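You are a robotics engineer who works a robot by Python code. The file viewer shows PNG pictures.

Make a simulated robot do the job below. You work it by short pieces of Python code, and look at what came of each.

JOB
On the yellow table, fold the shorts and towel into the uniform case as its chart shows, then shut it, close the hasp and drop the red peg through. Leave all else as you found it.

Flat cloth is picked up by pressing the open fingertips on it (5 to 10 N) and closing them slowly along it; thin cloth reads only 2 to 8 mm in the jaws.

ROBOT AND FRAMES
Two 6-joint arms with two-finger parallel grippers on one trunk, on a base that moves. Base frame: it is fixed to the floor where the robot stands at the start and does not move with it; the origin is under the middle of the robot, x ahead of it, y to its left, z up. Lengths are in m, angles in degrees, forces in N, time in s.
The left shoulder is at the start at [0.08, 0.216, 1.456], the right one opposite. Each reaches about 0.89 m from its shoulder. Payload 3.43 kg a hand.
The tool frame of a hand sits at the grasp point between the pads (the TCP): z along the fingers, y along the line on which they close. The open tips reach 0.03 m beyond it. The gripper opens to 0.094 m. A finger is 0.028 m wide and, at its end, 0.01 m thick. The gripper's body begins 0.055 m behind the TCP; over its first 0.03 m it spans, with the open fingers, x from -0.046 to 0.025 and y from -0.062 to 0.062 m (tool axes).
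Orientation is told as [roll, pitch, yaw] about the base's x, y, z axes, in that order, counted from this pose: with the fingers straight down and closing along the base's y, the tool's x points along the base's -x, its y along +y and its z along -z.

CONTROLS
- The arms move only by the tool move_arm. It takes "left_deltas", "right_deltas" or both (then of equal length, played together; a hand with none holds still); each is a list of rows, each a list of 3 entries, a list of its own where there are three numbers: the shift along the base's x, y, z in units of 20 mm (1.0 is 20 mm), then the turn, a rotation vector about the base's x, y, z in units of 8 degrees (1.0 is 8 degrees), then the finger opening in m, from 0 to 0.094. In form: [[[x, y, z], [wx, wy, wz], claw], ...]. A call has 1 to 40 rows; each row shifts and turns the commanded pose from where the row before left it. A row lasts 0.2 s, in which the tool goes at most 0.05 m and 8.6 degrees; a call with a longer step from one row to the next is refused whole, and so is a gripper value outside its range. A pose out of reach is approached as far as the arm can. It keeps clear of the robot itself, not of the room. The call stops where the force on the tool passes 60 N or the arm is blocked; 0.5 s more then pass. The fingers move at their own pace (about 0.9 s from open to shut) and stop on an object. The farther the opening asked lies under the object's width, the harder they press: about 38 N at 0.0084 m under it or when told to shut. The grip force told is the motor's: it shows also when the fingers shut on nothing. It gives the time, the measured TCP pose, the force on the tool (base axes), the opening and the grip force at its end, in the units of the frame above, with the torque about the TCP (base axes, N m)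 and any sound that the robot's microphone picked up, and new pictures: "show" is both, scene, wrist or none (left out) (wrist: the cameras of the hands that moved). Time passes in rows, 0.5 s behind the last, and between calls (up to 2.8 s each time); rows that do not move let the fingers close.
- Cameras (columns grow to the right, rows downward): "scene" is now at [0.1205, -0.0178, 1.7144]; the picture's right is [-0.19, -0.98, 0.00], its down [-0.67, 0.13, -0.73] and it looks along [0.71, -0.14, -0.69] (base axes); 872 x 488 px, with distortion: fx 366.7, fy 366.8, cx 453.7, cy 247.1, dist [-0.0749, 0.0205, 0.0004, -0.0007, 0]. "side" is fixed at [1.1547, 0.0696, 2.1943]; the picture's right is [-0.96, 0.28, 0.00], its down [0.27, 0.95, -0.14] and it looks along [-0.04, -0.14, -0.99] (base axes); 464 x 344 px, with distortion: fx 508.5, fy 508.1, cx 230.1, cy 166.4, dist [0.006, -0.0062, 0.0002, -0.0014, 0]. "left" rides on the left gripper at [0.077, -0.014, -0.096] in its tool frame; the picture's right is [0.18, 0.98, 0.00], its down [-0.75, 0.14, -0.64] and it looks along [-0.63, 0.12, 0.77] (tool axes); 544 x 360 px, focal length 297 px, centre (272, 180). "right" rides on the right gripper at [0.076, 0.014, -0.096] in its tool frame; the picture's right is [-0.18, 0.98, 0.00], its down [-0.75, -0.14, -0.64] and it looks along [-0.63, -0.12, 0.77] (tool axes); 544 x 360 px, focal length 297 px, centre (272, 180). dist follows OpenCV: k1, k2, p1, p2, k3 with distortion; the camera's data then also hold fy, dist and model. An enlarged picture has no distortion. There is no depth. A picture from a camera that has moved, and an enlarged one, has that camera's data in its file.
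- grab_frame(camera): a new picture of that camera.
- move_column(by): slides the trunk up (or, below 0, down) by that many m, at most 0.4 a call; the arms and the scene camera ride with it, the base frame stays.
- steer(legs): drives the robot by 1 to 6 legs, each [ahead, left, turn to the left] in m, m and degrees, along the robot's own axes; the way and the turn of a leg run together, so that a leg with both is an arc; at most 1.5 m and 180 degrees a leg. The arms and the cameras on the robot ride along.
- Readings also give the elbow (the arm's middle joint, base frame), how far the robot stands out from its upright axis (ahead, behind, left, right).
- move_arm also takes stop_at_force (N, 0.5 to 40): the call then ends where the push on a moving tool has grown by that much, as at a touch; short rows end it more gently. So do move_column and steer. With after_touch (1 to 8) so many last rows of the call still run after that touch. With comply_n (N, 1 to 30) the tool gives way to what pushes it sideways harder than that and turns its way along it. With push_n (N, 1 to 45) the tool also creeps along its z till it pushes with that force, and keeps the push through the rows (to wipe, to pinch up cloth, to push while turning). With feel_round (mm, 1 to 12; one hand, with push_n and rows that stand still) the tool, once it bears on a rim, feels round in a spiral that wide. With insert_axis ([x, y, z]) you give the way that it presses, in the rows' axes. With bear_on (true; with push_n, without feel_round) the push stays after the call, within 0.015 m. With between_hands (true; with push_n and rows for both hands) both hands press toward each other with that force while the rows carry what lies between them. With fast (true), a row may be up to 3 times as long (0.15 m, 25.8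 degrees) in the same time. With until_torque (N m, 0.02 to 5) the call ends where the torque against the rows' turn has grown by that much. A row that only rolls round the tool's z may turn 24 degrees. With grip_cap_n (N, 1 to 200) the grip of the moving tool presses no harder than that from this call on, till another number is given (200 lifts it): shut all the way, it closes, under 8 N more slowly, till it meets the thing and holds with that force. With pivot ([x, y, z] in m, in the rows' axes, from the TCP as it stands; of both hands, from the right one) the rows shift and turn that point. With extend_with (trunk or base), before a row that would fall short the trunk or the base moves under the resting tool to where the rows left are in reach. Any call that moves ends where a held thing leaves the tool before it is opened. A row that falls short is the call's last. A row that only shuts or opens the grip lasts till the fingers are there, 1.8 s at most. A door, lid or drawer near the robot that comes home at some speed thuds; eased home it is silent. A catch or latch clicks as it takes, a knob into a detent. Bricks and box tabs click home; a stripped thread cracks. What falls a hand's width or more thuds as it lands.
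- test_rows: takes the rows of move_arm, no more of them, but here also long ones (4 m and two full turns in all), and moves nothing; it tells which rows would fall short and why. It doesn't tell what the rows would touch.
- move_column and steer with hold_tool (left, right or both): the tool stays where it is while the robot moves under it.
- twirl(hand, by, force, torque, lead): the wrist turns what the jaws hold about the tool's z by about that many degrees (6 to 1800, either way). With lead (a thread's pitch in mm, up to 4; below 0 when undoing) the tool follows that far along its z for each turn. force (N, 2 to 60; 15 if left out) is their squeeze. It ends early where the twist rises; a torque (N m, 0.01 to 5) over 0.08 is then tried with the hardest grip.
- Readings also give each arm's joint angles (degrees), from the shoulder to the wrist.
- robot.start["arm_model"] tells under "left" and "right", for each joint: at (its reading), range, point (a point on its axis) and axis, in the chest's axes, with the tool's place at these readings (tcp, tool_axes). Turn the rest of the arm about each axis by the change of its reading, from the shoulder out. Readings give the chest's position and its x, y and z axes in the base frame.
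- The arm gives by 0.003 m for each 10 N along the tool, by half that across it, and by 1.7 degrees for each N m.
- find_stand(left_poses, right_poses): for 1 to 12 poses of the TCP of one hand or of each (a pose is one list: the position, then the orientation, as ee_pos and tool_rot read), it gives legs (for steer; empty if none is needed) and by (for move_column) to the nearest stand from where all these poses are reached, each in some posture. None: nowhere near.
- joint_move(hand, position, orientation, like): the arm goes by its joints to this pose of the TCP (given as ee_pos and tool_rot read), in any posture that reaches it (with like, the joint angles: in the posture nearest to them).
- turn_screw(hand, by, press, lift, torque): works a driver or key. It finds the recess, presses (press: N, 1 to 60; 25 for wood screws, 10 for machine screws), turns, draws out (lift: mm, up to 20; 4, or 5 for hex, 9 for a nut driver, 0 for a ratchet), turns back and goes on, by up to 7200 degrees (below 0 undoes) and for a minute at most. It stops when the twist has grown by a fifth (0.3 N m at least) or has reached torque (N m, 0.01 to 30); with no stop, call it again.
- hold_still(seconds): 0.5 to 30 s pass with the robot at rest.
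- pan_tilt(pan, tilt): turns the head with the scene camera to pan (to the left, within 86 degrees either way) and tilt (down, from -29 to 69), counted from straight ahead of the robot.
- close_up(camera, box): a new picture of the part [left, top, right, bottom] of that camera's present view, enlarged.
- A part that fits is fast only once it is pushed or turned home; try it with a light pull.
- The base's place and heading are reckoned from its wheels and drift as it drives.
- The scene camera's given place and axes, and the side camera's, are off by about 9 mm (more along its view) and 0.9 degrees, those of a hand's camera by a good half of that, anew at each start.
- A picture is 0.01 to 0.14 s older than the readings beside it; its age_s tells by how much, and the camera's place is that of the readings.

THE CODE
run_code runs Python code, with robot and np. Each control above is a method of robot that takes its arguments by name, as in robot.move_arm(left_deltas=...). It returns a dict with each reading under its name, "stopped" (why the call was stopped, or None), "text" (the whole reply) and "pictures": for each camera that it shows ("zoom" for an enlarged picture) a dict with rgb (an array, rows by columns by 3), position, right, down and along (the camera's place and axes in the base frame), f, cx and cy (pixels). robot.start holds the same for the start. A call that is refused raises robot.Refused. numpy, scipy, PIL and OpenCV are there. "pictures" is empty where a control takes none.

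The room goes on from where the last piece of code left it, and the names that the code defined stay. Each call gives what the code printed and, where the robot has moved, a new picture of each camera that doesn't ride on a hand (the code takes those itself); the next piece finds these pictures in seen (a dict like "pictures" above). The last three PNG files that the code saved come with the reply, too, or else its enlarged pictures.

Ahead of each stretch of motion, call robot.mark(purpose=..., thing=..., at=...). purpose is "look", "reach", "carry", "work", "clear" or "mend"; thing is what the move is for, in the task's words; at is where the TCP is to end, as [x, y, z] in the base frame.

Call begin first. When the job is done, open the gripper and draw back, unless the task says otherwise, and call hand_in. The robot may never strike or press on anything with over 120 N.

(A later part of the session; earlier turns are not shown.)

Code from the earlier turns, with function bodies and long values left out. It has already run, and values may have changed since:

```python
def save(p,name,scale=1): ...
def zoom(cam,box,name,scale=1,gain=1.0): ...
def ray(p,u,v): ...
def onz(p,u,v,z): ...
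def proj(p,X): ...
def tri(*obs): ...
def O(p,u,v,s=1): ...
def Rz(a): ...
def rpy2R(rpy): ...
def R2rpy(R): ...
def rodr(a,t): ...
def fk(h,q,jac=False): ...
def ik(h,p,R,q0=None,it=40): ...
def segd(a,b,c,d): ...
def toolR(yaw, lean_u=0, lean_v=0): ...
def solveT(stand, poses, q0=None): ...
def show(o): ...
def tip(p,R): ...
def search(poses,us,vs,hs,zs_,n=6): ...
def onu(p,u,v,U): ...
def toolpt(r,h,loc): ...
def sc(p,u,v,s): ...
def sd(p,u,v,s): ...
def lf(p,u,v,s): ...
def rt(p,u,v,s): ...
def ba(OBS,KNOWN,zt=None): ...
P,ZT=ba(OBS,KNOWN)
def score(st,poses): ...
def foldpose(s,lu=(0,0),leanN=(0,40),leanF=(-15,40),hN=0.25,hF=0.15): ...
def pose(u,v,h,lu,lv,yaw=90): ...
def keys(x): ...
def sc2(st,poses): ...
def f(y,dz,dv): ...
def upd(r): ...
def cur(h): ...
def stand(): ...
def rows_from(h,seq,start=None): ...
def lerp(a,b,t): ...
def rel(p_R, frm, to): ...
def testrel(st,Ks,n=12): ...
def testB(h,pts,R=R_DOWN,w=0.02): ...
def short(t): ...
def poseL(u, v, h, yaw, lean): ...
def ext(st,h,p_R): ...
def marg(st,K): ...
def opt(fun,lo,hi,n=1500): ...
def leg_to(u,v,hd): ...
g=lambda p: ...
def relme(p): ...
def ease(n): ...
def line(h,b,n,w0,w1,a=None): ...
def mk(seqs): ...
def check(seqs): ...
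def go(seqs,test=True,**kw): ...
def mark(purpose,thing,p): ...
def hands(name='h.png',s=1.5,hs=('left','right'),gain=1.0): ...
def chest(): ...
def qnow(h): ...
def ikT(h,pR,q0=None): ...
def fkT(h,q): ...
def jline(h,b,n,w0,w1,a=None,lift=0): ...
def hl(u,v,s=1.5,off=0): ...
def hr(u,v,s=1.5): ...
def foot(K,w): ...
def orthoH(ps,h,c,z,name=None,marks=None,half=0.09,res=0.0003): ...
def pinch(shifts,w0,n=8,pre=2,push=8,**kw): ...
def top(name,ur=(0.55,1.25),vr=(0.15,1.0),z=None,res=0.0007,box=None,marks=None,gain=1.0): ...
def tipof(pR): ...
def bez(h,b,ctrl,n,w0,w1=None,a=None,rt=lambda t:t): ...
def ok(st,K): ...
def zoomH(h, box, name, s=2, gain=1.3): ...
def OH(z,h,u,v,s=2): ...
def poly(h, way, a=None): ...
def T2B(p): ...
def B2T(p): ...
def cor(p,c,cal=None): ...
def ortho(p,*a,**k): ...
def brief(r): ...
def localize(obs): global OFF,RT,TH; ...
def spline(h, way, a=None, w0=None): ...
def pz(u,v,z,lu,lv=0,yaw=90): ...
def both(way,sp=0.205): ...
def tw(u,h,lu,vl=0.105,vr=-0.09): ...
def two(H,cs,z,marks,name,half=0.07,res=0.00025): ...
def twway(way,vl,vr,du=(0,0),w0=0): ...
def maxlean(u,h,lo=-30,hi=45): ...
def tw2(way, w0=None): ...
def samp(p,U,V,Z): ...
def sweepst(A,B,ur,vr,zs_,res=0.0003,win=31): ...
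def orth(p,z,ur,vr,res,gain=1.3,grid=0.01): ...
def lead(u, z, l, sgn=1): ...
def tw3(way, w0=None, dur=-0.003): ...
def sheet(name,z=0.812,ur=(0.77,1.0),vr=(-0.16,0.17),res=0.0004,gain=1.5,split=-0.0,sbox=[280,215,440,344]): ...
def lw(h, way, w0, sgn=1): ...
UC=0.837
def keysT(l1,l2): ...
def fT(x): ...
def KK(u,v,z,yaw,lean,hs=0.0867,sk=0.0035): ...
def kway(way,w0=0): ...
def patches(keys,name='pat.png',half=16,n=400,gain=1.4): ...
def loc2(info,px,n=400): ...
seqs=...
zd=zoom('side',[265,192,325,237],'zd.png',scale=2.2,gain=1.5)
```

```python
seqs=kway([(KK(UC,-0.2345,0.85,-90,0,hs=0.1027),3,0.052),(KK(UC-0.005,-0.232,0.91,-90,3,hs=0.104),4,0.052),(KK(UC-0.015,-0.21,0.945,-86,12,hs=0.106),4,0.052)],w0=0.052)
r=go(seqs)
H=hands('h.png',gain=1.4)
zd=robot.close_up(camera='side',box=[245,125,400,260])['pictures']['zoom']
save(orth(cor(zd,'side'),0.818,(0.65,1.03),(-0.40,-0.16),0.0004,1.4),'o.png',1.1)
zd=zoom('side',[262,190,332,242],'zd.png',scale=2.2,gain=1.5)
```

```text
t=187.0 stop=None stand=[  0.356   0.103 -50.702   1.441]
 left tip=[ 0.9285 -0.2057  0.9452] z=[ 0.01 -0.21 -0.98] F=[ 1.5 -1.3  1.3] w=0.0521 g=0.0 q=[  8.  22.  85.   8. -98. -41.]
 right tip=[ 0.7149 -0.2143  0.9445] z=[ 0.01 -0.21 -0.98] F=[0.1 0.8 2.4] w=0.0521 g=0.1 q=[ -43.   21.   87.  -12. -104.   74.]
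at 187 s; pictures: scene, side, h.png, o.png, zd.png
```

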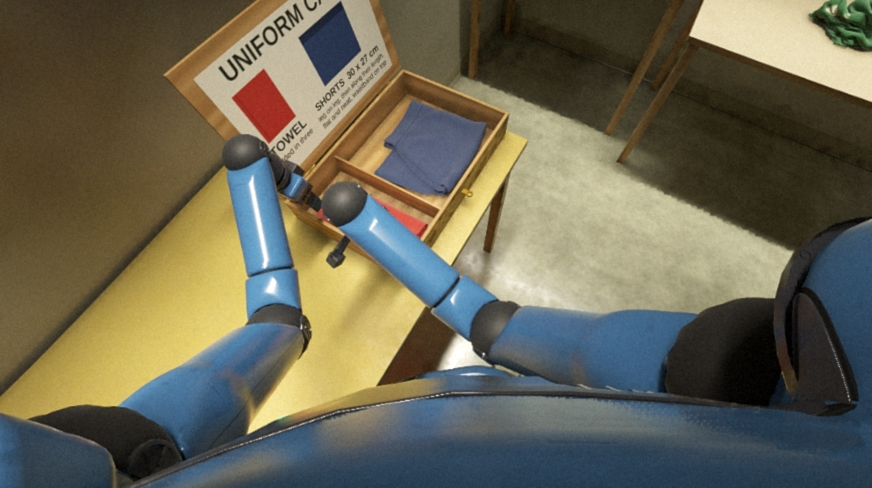

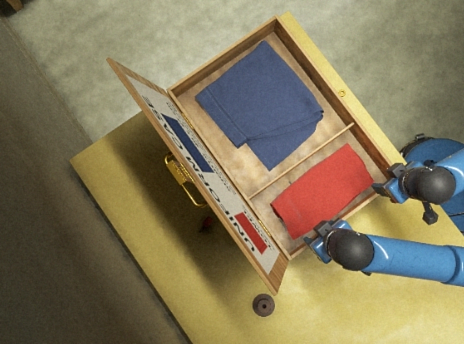

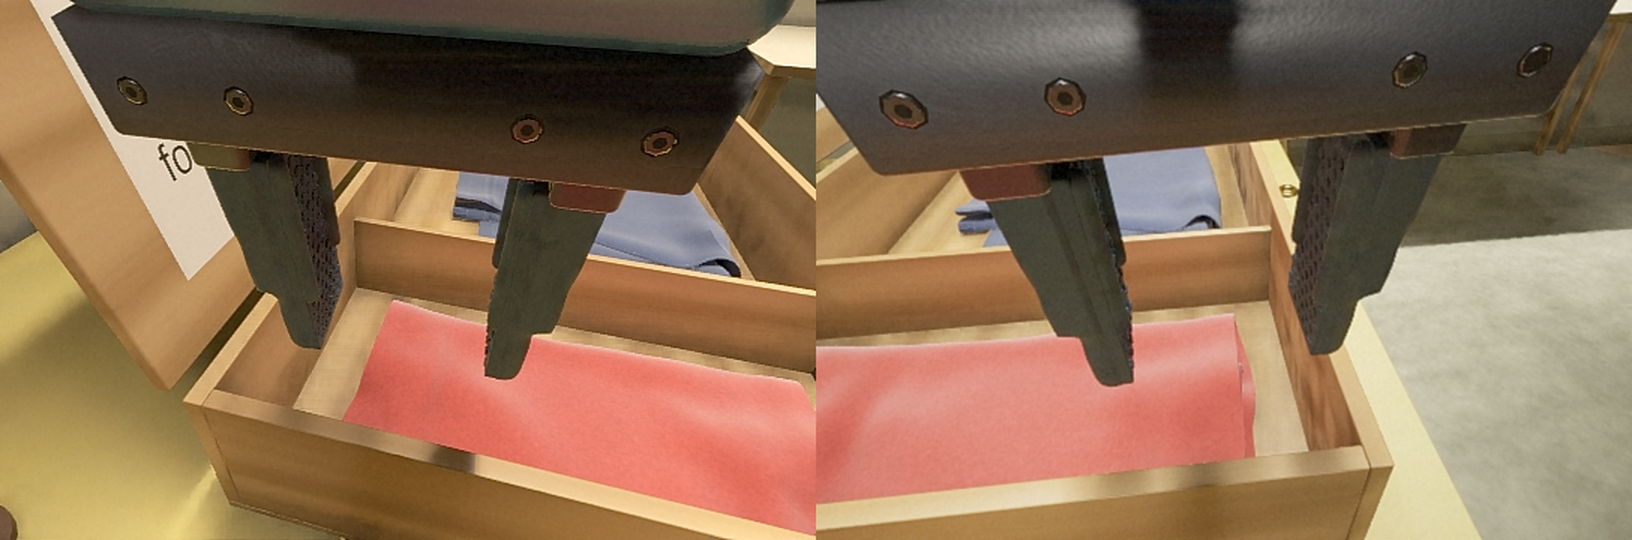

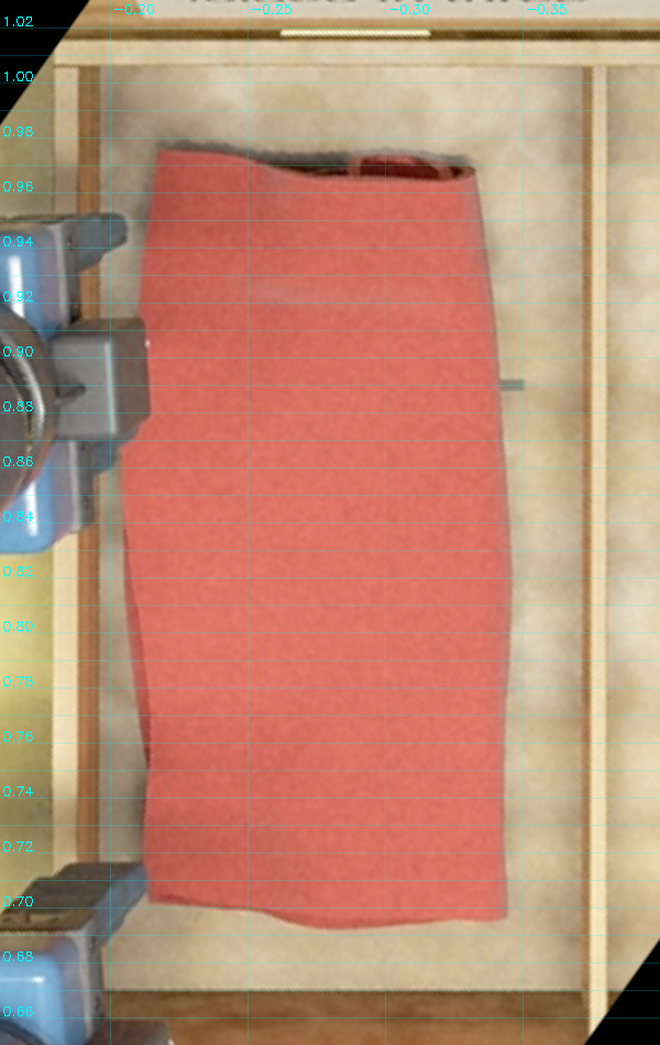

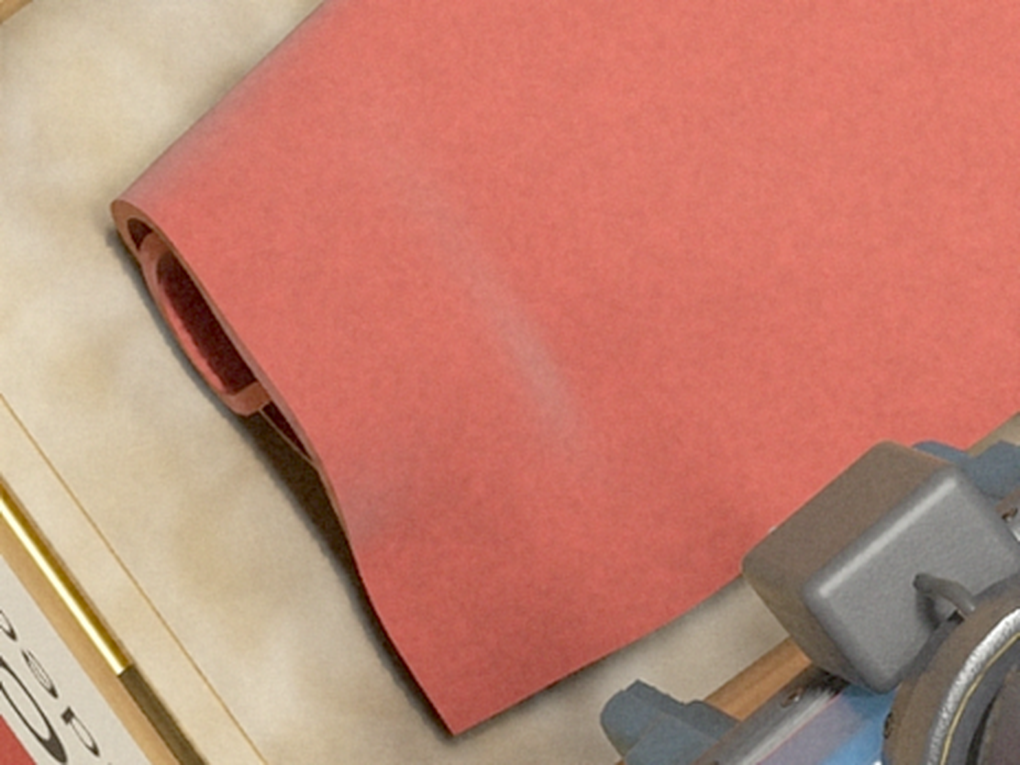

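```python
zl=zoomH('left',[210,180,330,290],'zl.png',s=2,gain=1.1)
zd2=zoom('side',[266,198,306,228],'zd.png',scale=2.2,gain=1.7)
zr=zoomH('right',[220,190,320,320],'zr.png',s=2,gain=1.1)
```

```text
at 187 s; pictures: zl.png, zd.png, zr.png
```

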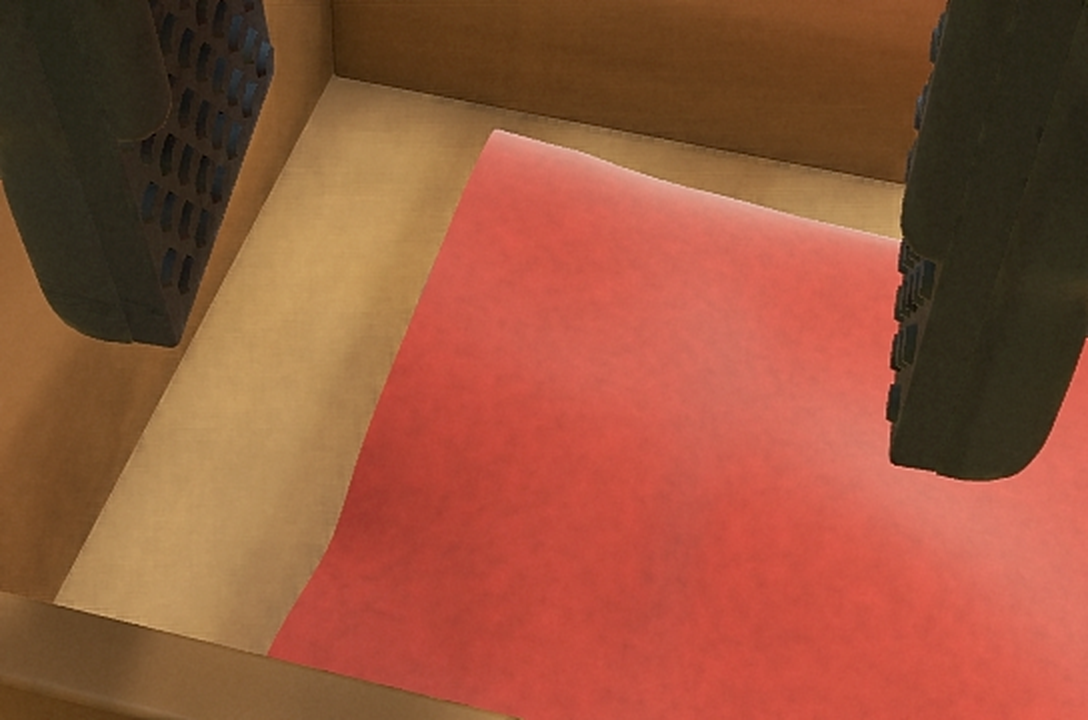

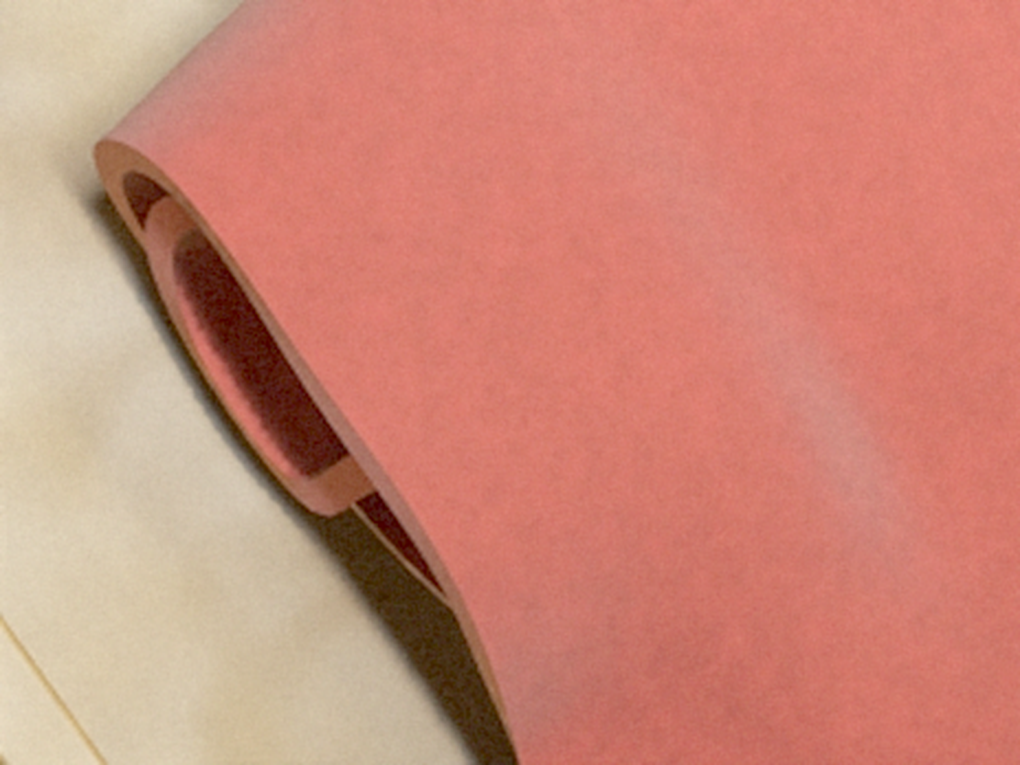

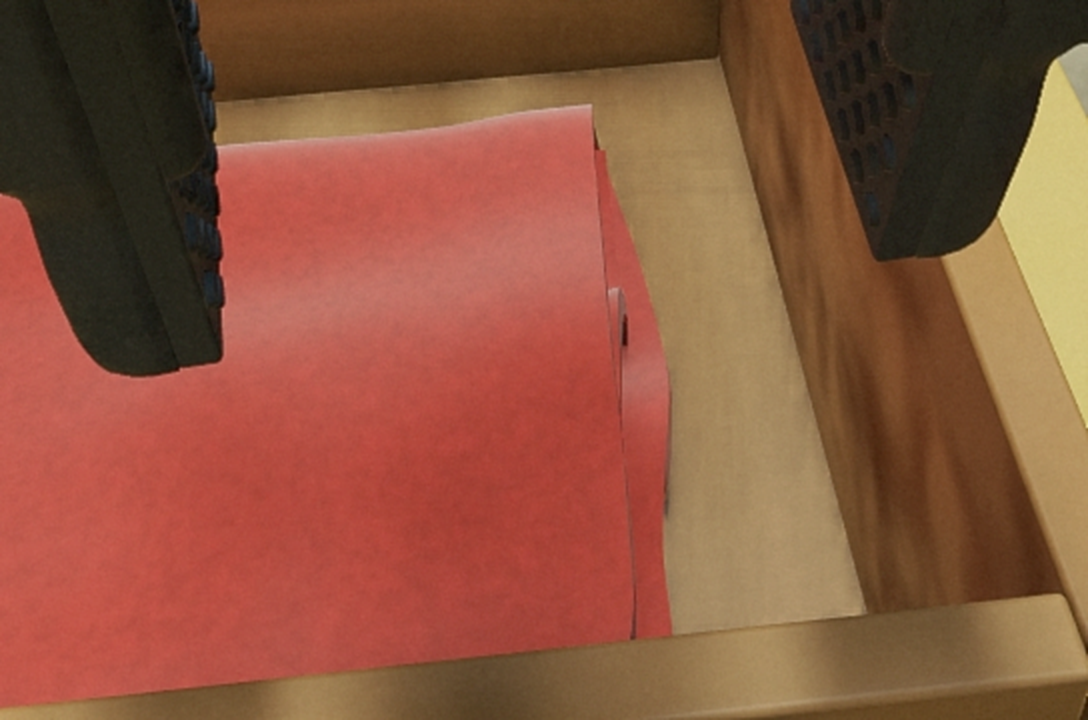

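```python
Sd=cor(zd2,'side')
edge=[(112,140),(150,160),(200,215),(260,305),(330,405),(390,490),(440,570),(470,630),(500,700),(520,760)]
def curve_tri(obs,P,pts,s):
    t=np.linspace(0,len(pts)-1,200);xy=np.stack([np.interp(t,range(len(pts)),[p[i] for p in pts]) for i in (0,1)],1)
    best=min((tri(obs,O(P,x,y,s)) for x,y in xy),key=lambda a:a[1][0]);return np.round(B2T(best[0]),4),best[1][0]
for px in [(497,130),(470,185),(430,275),(390,370),(355,470),(328,550),(272,650)]:
    print(px,curve_tri(OH(zl,'left',*px),Sd,edge,2.2))
for z in (0.805,0.81): print('floor corner',np.round(B2T(onz(*OH(zl,'left',334,75),z)),4),np.round(B2T(onz(*OH(zr,'right',719,57),z)),4))
zs=zoom('scene',[385,205,445,250],'zs.png',scale=1.5,gain=1.6)
zd3=zoom('side',[335,138,385,190],'zd.png',scale=2.2,gain=1.7)
```

```text
(497, 130) (array([ 0.9673, -0.3291,  0.8433]), 0.0011)
(470, 185) (array([ 0.9669, -0.3162,  0.8432]), 0.0)
(430, 275) (array([ 0.9675, -0.2967,  0.8425]), 0.0001)
(390, 370) (array([ 0.9679, -0.2784,  0.8413]), 0.0)
(355, 470) (array([ 0.9692, -0.266 ,  0.8338]), 0.0)
(328, 550) (array([ 0.9705, -0.2574,  0.8264]), 0.0)
(272, 650) (array([ 0.9734, -0.2517,  0.8117]), 0.004)
floor corner [ 1.0122 -0.3777  0.805 ] [ 0.6693 -0.3734  0.805 ]
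floor corner [ 1.0101 -0.3722  0.81  ] [ 0.6704 -0.3681  0.81  ]
at 187 s; pictures: zs.png, zd.png
```

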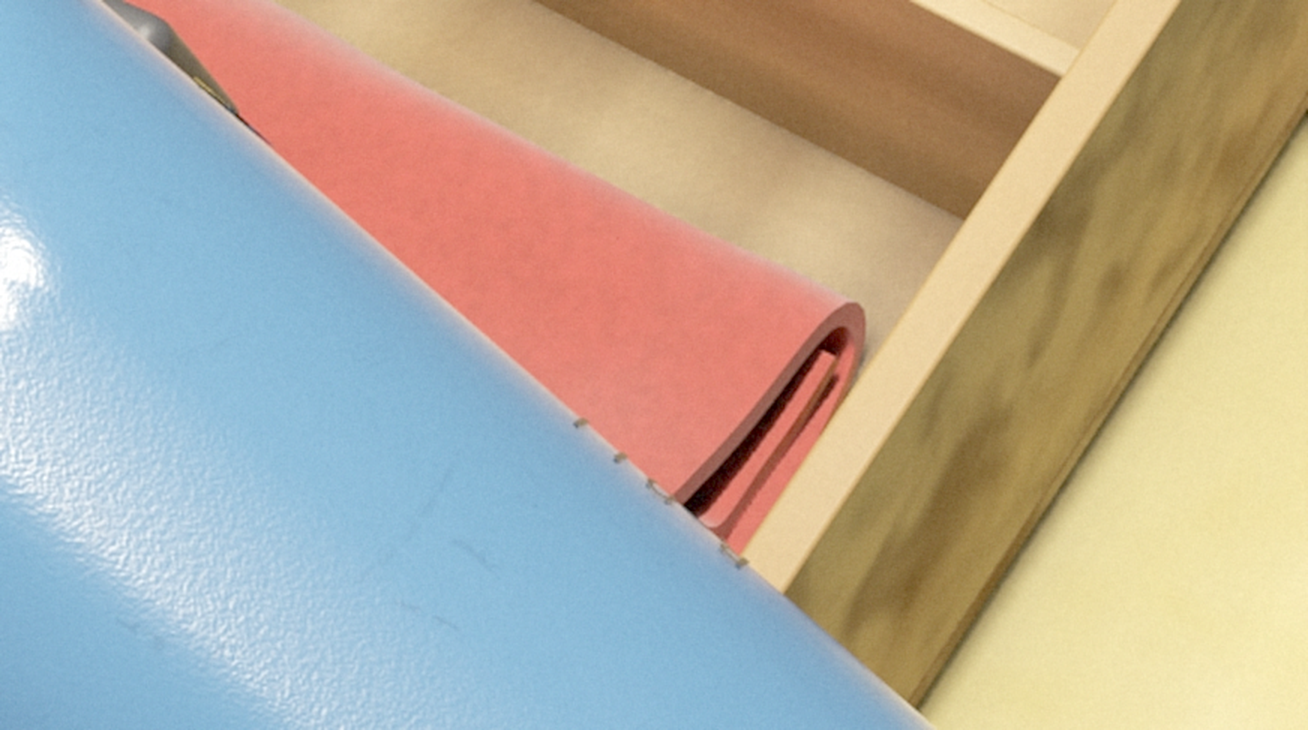

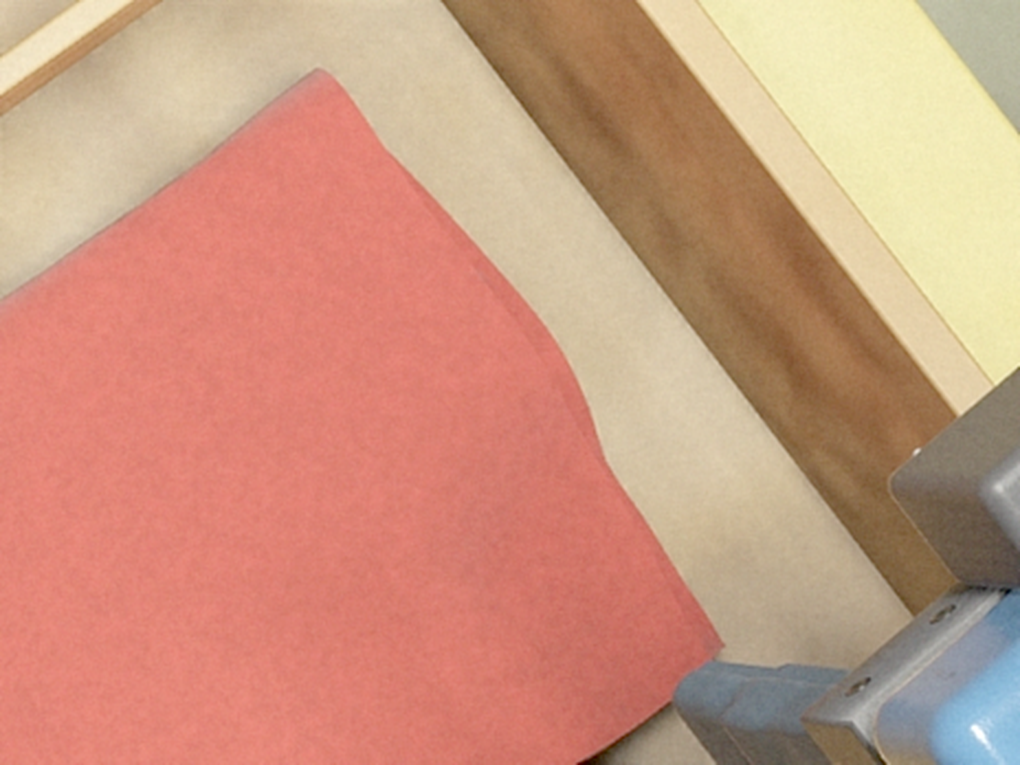

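```python
me=stand()
def K2h(l,r): return {'left':poseL(l[0],l[1],l[2]-ZT,-90,l[3]),'right':poseL(r[0],r[1],r[2]-ZT,-90,r[3])}
for ln in (12,16,20,24):
    K=K2h((0.94,-0.343,0.826,ln),(0.735,-0.343,0.826,10));print(ln,round(marg(me,K)[0],2),[round(ext(me,h,K[h]),3) for h in K])
```

```text
12 -4.31 [np.float64(0.711), np.float64(0.66)]
16 -3.48 [np.float64(0.703), np.float64(0.66)]
20 -2.77 [np.float64(0.696), np.float64(0.66)]
24 -2.17 [np.float64(0.69), np.float64(0.66)]
at 187 s; pictures: none, as the robot has not moved
```

```python
zh=zoom('side',[150,145,226,215],'zh.png',scale=2.4,gain=1.8)
zpg=zoom('side',[188,208,228,240],'zp.png',scale=2.2,gain=2.4)
zt=zoom('side',[100,45,300,305],'zt.png',scale=2.6,gain=1.3)
print(zh['rgb'].shape,zpg['rgb'].shape,np.round(B2T(cor(zh,'side')['position']),3))
```

```text
(348, 464, 3) (348, 464, 3) [ 1.115 -0.311  2.19 ]
at 187 s; pictures: zh.png, zp.png, zt.png
```

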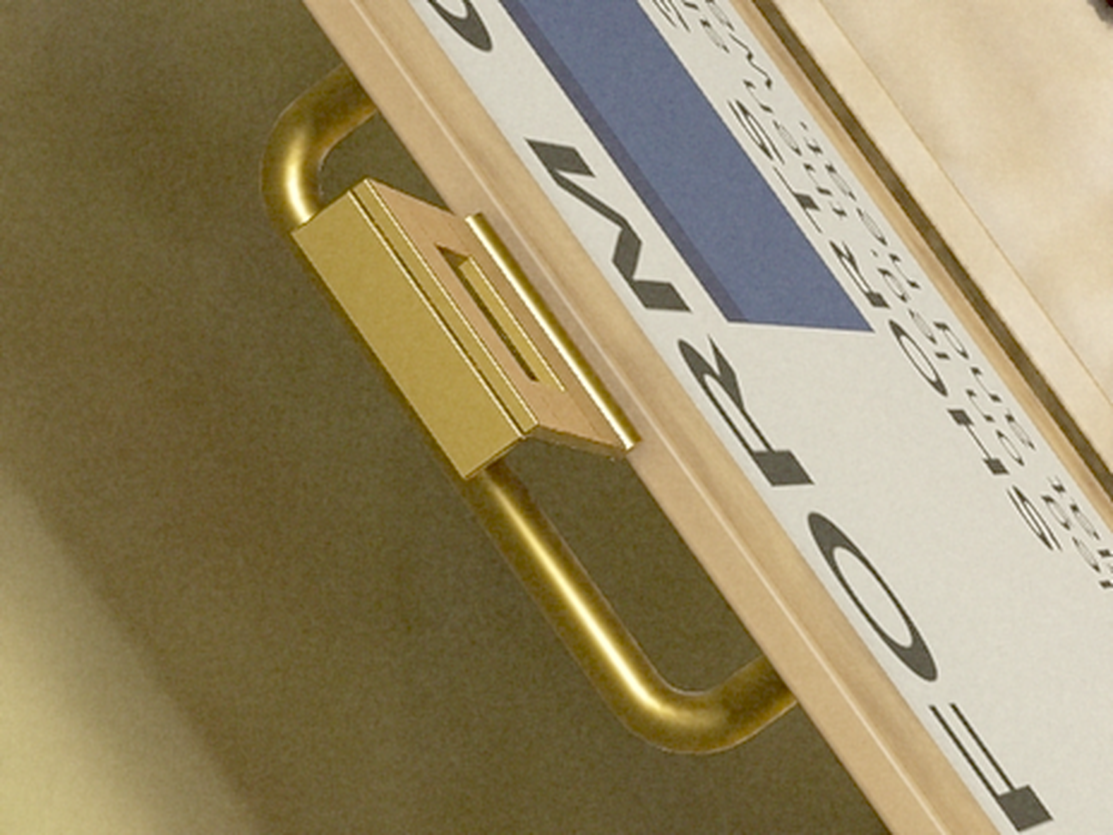

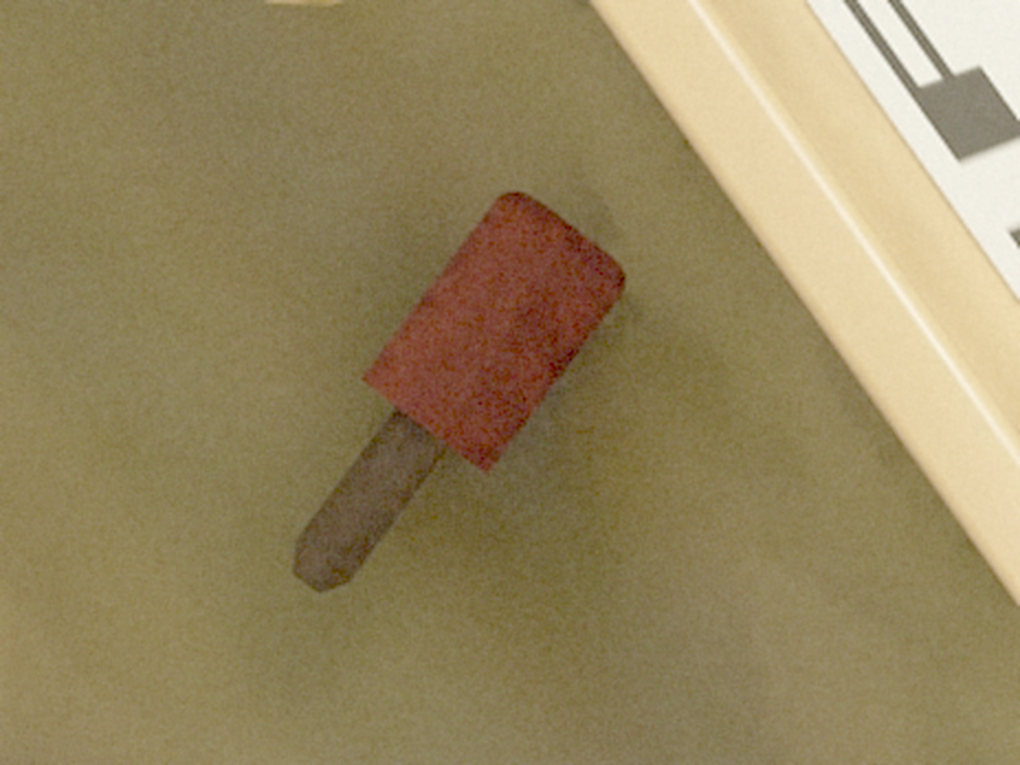

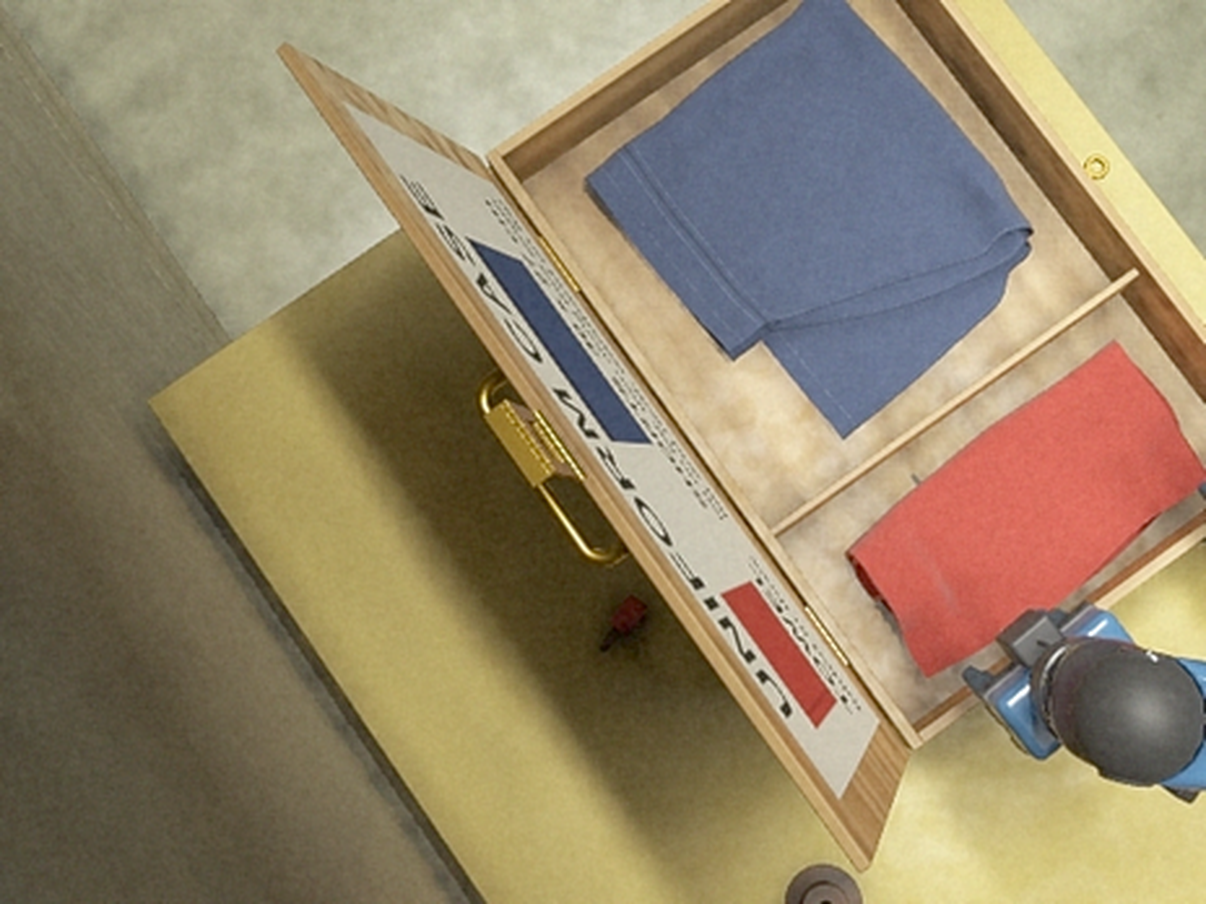

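```python
Sh=cor(zh,'side');Sp=cor(zpg,'side');St=cor(zt,'side')
def sym(P,a,b,s,vc=-0.4605):
    zs_=np.linspace(1.0,1.45,451);m=[(B2T(onz(*O(P,*a,s),z))[1]+B2T(onz(*O(P,*b,s),z))[1])/2 for z in zs_]
    z=zs_[np.argmin(np.abs(np.array(m)-vc))];return np.round(B2T(onz(*O(P,*a,s),z)),4),np.round(B2T(onz(*O(P,*b,s),z)),4)
print('hasp hinge',sym(Sh,(473,214),(637,446),2.4))
print('hasp end inner',sym(Sh,(368,179),(538,425),2.4))
print('hasp lip end',sym(Sh,(291,234),(467,477),2.4))
print('slot',sym(Sh,(437,246),(540,383),2.4))
print('handle posts',sym(Sh,(345,95),(760,692),2.4))
print('handle bar pts',[np.round(B2T(onz(*O(Sh,x,y,2.4),1.2)),4) for x,y in [(295,185),(500,495),(640,700),(488,505),(518,482)]])
print('lid top',sym(St,(286,42),(866,870),2.6), sym(St,(276,50),(857,866),2.6))
for nm,px,z in [('head end L',(511,190),0.807),('head end R',(630,272),0.807),('shoulder L',(363,379),0.806),('shoulder R',(487,470),0.806),('shank base',(422,427),0.806),('shank L',(398,412),0.806),('shank R',(445,446),0.806),('tip',(308,582),0.802)]:
    print(nm,np.round(B2T(onz(*O(Sp,*px,2.2),z)),4))
zs=zoom('scene',[140,45,230,110],'zs.png',scale=1.4,gain=1.4)
```

```text
hasp hinge (array([ 1.1045, -0.4829,  1.255 ]), array([ 1.1046, -0.4381,  1.255 ]))
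hasp end inner (array([ 1.1147, -0.4822,  1.329 ]), array([ 1.1152, -0.4388,  1.329 ]))
hasp lip end (array([ 1.1282, -0.4823,  1.328 ]), array([ 1.1277, -0.4387,  1.328 ]))
slot (array([ 1.1121, -0.4734,  1.302 ]), array([ 1.1114, -0.4477,  1.302 ]))
handle posts (array([ 1.1097, -0.5207,  1.205 ]), array([ 1.1109, -0.4003,  1.205 ]))
handle bar pts [array([ 1.125 , -0.5141,  1.2   ]), array([ 1.1269, -0.4521,  1.2   ]), array([ 1.1276, -0.4111,  1.2   ]), array([ 1.1294, -0.4519,  1.2   ]), array([ 1.1233, -0.4521,  1.2   ])]
lid top (array([ 1.0993, -0.7335,  1.254 ]), array([ 1.1035, -0.1875,  1.254 ])) (array([ 1.1065, -0.7275,  1.266 ]), array([ 1.1062, -0.1934,  1.266 ]))
head end L [ 1.1229 -0.4029  0.807 ]
head end R [ 1.1173 -0.3875  0.807 ]
shoulder L [ 1.1489 -0.3953  0.806 ]
shoulder R [ 1.1434 -0.3788  0.806 ]
shank base [ 1.1465 -0.387   0.806 ]
shank L [ 1.1478 -0.39    0.806 ]
shank R [ 1.1457 -0.3838  0.806 ]
tip [ 1.1672 -0.3805  0.802 ]
at 187 s; pictures: zs.png
```

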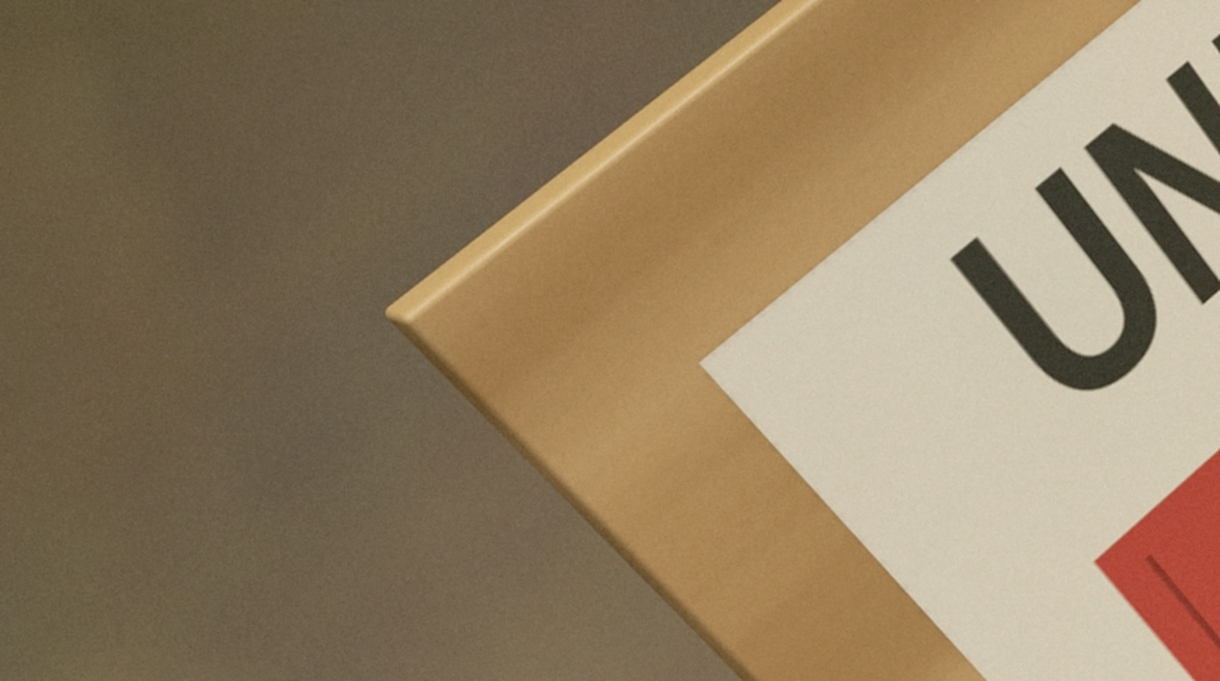

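```python
HU,HZ=1.0235,0.895;TH0=102.8
def lidpt(th,r,n,v):
    a=np.radians(th);return np.array([HU-r*np.cos(a)+n*np.sin(a),v,HZ+r*np.sin(a)+n*np.cos(a)])
def lidL(th,r=0.31,v=-0.187,n=0.0005,al=0):
    a=np.radians(th);er=np.array([-np.cos(a),0,np.sin(a)]);nn=np.array([np.sin(a),0,np.cos(a)])
    b=np.radians(al);z=np.array([0,-1.,0])*np.cos(b)-er*np.sin(b);y=nn;x=np.cross(y,z)
    return (lidpt(th,r,n,v),np.stack([x,y,z],1))
def hndR(th,lean,dep=0.008,up=0):
    R=toolR(-90,lean,0);return (lidpt(th,0.325,0.032,-0.4605)+(dep-0.03-up)*R[:,2],R)
print(np.round(lidL(TH0)[1],2))
me=stand()
for ch in (1.441,1.39):
    st=me[:3]+(ch,);print('chest',ch)
    for ln in (8,14):
        K=K2h((0.94,-0.343,0.826,ln),(0.735,-0.343,0.826,8));print(' smooth',ln,round(marg(st,K)[0],2),[round(ext(st,h,K[h]),3) for h in K])
    q0={'left':qnow('left'),'right':qnow('right')}
    for th in (TH0,85,65,45,25,8):
        o=solveT(st,{'left':lidL(th,al=10)},q0);q0['left']=o['left']['q'];print(' th',th,round(ext(st,'left',lidL(th,al=10)),3),end='');show(o)
    for nm,P_ in [('h8',hndR(8,-10)),('h0',hndR(0,-10)),('hasp0',pz(0.59,-0.46,0.91,-30,0,-90)),('hasp1',pz(0.638,-0.46,0.822,-65,0,-90))]:
        o=solveT(st,{'right':P_},q0);q0['right']=o['right']['q'];print(' ',nm,round(ext(st,'right',P_),3),end='');show(o)
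```

```text
[[-0.22  0.98  0.  ]
 [-0.    0.   -1.  ]
 [-0.98 -0.22  0.  ]]
chest 1.441
 smooth 8 -5.24 [np.float64(0.72), np.float64(0.662)]
 smooth 14 -3.88 [np.float64(0.707), np.float64(0.662)]
 th 102.8 0.59   left e0.0000 [ 34.  35.  73.  76. -79. -56.] mg 36 el [0.8  0.11 1.17] wr [1.1  0.01 1.23]
 th 85 0.494   left e0.0000 [ 30.  20. 100.  70. -76. -61.] mg 39 el [0.72 0.12 1.11] wr [0.99 0.01 1.24]
 th 65 0.417   left e0.0000 [ 23.   2. 118.  64. -68. -77.] mg 29 el [0.62 0.15 1.08] wr [0.88 0.01 1.21]
 th 45 0.4   left e0.0000 [  12.  -14.  121.   65.  -50. -106.] mg 26 el [0.53 0.21 1.08] wr [0.78 0.01 1.14]
 th 25 0.453   left e0.0000 [   1.  -22.  110.   86.  -31. -153.] mg 19 el [0.51 0.26 1.09] wr [0.71 0.01 1.04]
 th 8 0.535   left e0.2107 [  -6.  -20.   90.  126.  -30. -172.] mg 0 el [0.52 0.25 1.09] wr [0.68 0.02 0.94]
  h8 0.613   right e0.0000 [-10.  36.  65.   6. -94.  50.] mg 21 el [ 0.42 -0.25  1.17] wr [ 0.67 -0.46  1.2 ]
  h0 0.627   right e0.0000 [-10.  35.  60.   7. -87.  49.] mg 28 el [ 0.42 -0.25  1.16] wr [ 0.66 -0.46  1.15]
  hasp0 0.543   right e0.0000 [  7.  12.  88.  25. -83.  33.] mg 32 el [ 0.3  -0.19  1.09] wr [ 0.47 -0.46  1.11]
  hasp1 0.662   right e0.0000 [ 12.  19.  42.  78. -56. -20.] mg 40 el [ 0.31 -0.23  1.11] wr [ 0.43 -0.46  0.92]
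chest 1.39
 smooth 8 -2.66 [np.float64(0.695), np.float64(0.634)]
 smooth 14 -1.22 [np.float64(0.68), np.float64(0.634)]
 th 102.8 0.574   left e0.0000 [ 34.  38.  79.  75. -81. -48.] mg 34 el [0.81 0.1  1.13] wr [1.1  0.01 1.23]
 th 85 0.476   left e0.0000 [ 30.  23. 105.  68. -79. -53.] mg 36 el [0.74 0.11 1.07] wr [0.99 0.01 1.24]
 th 65 0.39   left e0.0000 [ 23.   6. 123.  61. -72. -68.] mg 24 el [0.64 0.14 1.03] wr [0.88 0.01 1.21]
 th 45 0.363   left e0.0000 [ 12. -12. 129.  58. -55. -95.] mg 18 el [0.54 0.2  1.03] wr [0.78 0.01 1.14]
 th 25 0.409   left e0.0002 [   1.  -23.  119.   72.  -33. -136.] mg 28 el [0.5  0.26 1.04] wr [0.71 0.01 1.04]
 th 8 0.487   left e0.1238 [  -6.  -23.  102.  111.  -26. -172.] mg 0 el [0.51 0.27 1.04] wr [0.68 0.01 0.94]
  h8 0.595   right e0.0000 [ -10.   37.   72.    7. -102.   51.] mg 13 el [ 0.43 -0.26  1.13] wr [ 0.67 -0.46  1.2 ]
  h0 0.606   right e0.0000 [-10.  35.  68.   7. -95.  50.] mg 20 el [ 0.42 -0.25  1.11] wr [ 0.66 -0.46  1.15]
  hasp0 0.514   right e0.0002 [  7.  13.  95.  25. -91.  37.] mg 24 el [ 0.3  -0.2   1.05] wr [ 0.47 -0.46  1.11]
  hasp1 0.622   right e0.0000 [ 12.  12.  62.  70. -59.  -4.] mg 56 el [ 0.29 -0.2   1.04] wr [ 0.43 -0.46  0.92]
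at 187 s; pictures: none, as the robot has not moved
```

```python
mark('mend','towel: smooth out the hump at its ends',[0.941,-0.34,0.854])
K=K2h((0.938,-0.318,0.935,12),(0.728,-0.325,0.935,10))
print(marg(stand(),K)[0])
st=stand()[:3]+(1.371,)
for K2_ in [K2h((0.941,-0.3315,0.8245,12),(0.728,-0.339,0.8235,10)),K2h((0.941,-0.3455,0.8245,12),(0.728,-0.346,0.8235,10))]: print(marg(st,K2_)[0],[round(ext(st,h,K2_[h]),3) for h in K2_])
seqs={h:line(h,K[h],8,0.052,0.022) for h in K}
r=go(seqs)
r=brief(robot.move_column(by=-0.07))
zd=robot.close_up(camera='side',box=[245,125,400,260])['pictures']['zoom']
save(orth(cor(zd,'side'),0.818,(0.65,1.03),(-0.40,-0.16),0.0004,1.4),'o.png',1.1)
H=hands('h.png',gain=1.3)
```

```text
2.019617099084897
0.551907775035887 [np.float64(0.669), np.float64(0.616)]
-1.0671477422052535 [np.float64(0.679), np.float64(0.619)]
t=189.5 stop=None stand=[  0.356   0.103 -50.702   1.441]
 left tip=[ 0.9375 -0.3182  0.9353] z=[ 0.   -0.21 -0.98] F=[0.9 1.4 1.4] w=0.0220 g=0.1 q=[  0.  38.  56.   8. -85. -39.]
 right tip=[ 0.7288 -0.324   0.9351] z=[-0.   -0.17 -0.98] F=[-0.1  0.9 -0.2] w=0.0211 g=0.0 q=[-30.  29.  73. -10. -98.  68.] 
t=190.9 stop=None stand=[  0.356   0.103 -50.702   1.371]
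 left tip=[ 0.9378 -0.3181  0.8657] z=[ 0.   -0.21 -0.98] F=[0.2 0.4 1. ] w=0.0220 g=0.0 q=[  0.  38.  56.   8. -85. -39.]
 right tip=[ 0.7288 -0.324   0.8653] z=[-0.   -0.17 -0.98] F=[ 0.6 -0.2  0.7] w=0.0211 g=0.1 q=[-30.  29.  73. -10. -98.  68.]
at 191 s; pictures: scene, side, o.png, h.png
```

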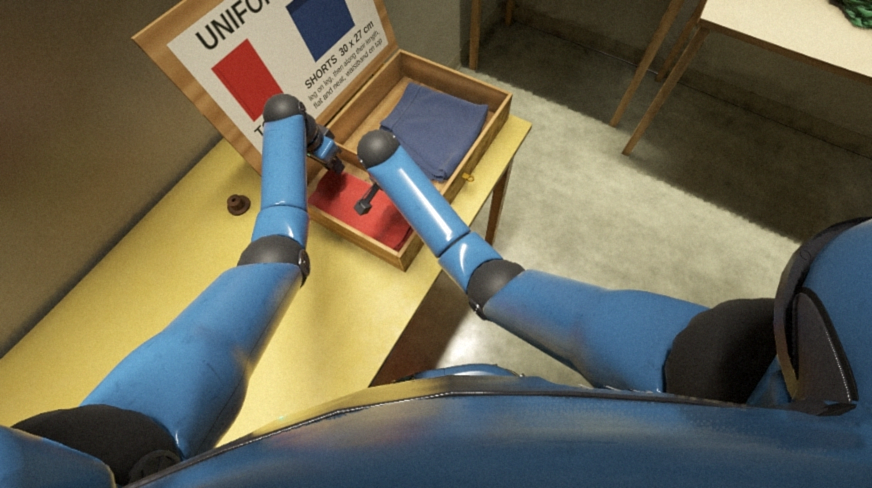

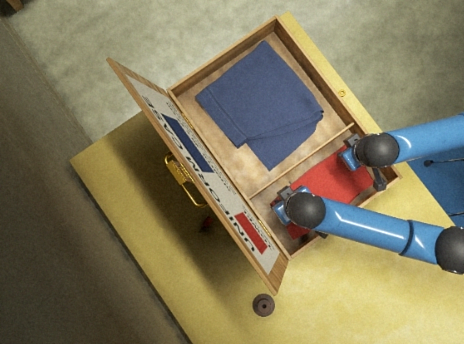

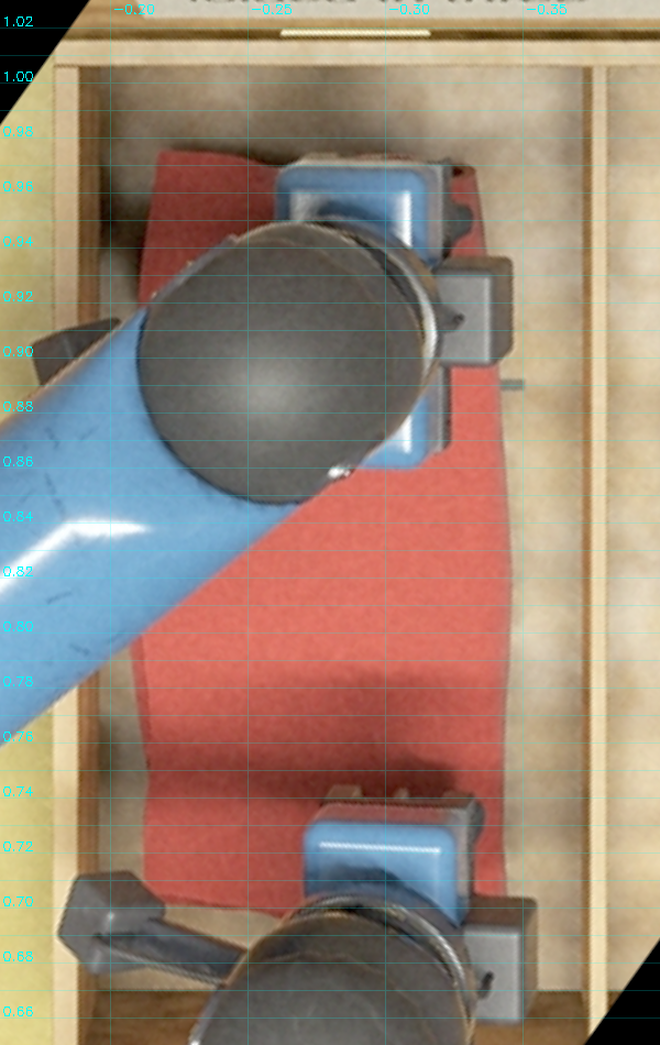

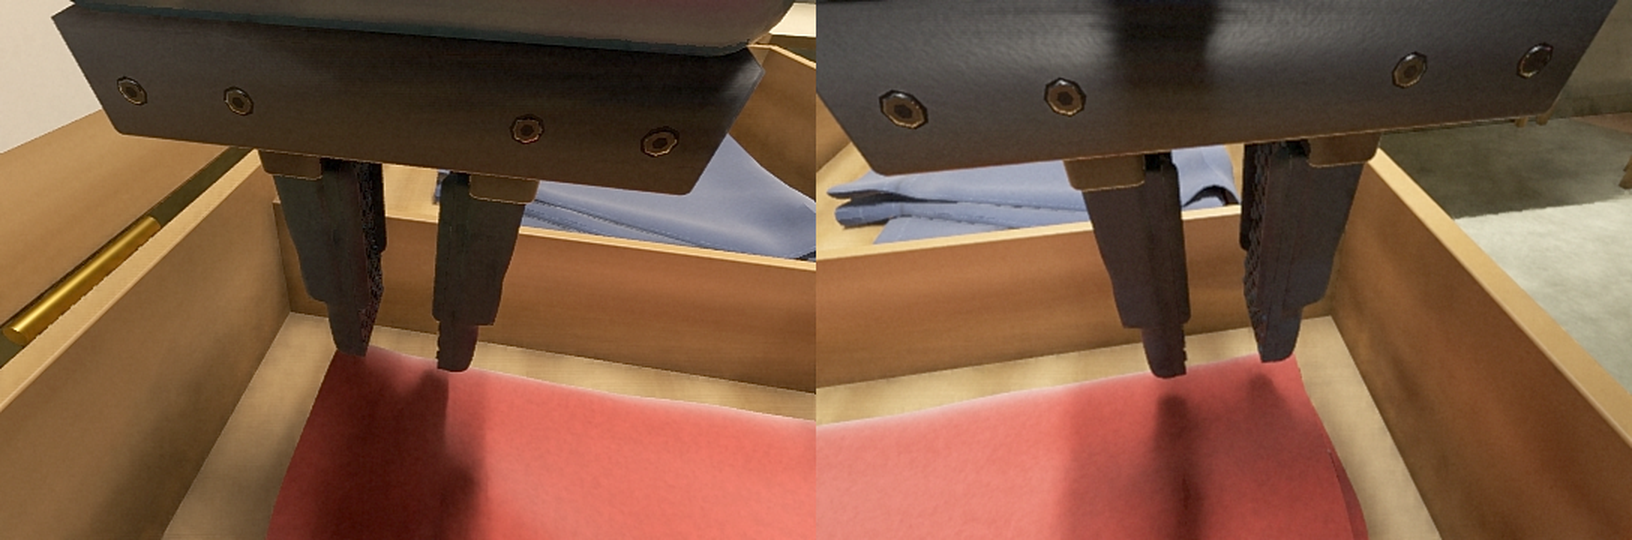

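```python
seqs=kway([(K2h((0.940,-0.322,0.842,13),(0.728,-0.331,0.842,10)),2,0.022),(K2h((0.941,-0.326,0.8250,14),(0.728,-0.336,0.8232,10)),3,0.022),(K2h((0.941,-0.342,0.8248,15),(0.728,-0.344,0.8230,10)),4,0.022)],w0=0.022)
r=go(seqs)
H=hands('h.png',gain=1.3)
zd=robot.close_up(camera='side',box=[245,125,400,260])['pictures']['zoom']
save(orth(cor(zd,'side'),0.818,(0.65,1.03),(-0.40,-0.16),0.0004,1.4),'o.png',1.1)
```

```text
t=193.9 stop=None stand=[  0.356   0.103 -50.702   1.371]
 left tip=[ 0.9404 -0.3417  0.8238] z=[ 0.   -0.26 -0.97] F=[0.1 0.6 4. ] w=0.0220 g=0.0 q=[ -0.  43.  39.  10. -70. -41.]
 right tip=[ 0.7277 -0.3434  0.8234] z=[ 0.   -0.17 -0.99] F=[2.1 1.7 1.6] w=0.0211 g=0.1 q=[-28.  29.  64.  -9. -89.  67.]
at 194 s; pictures: scene, side, h.png, o.png
```

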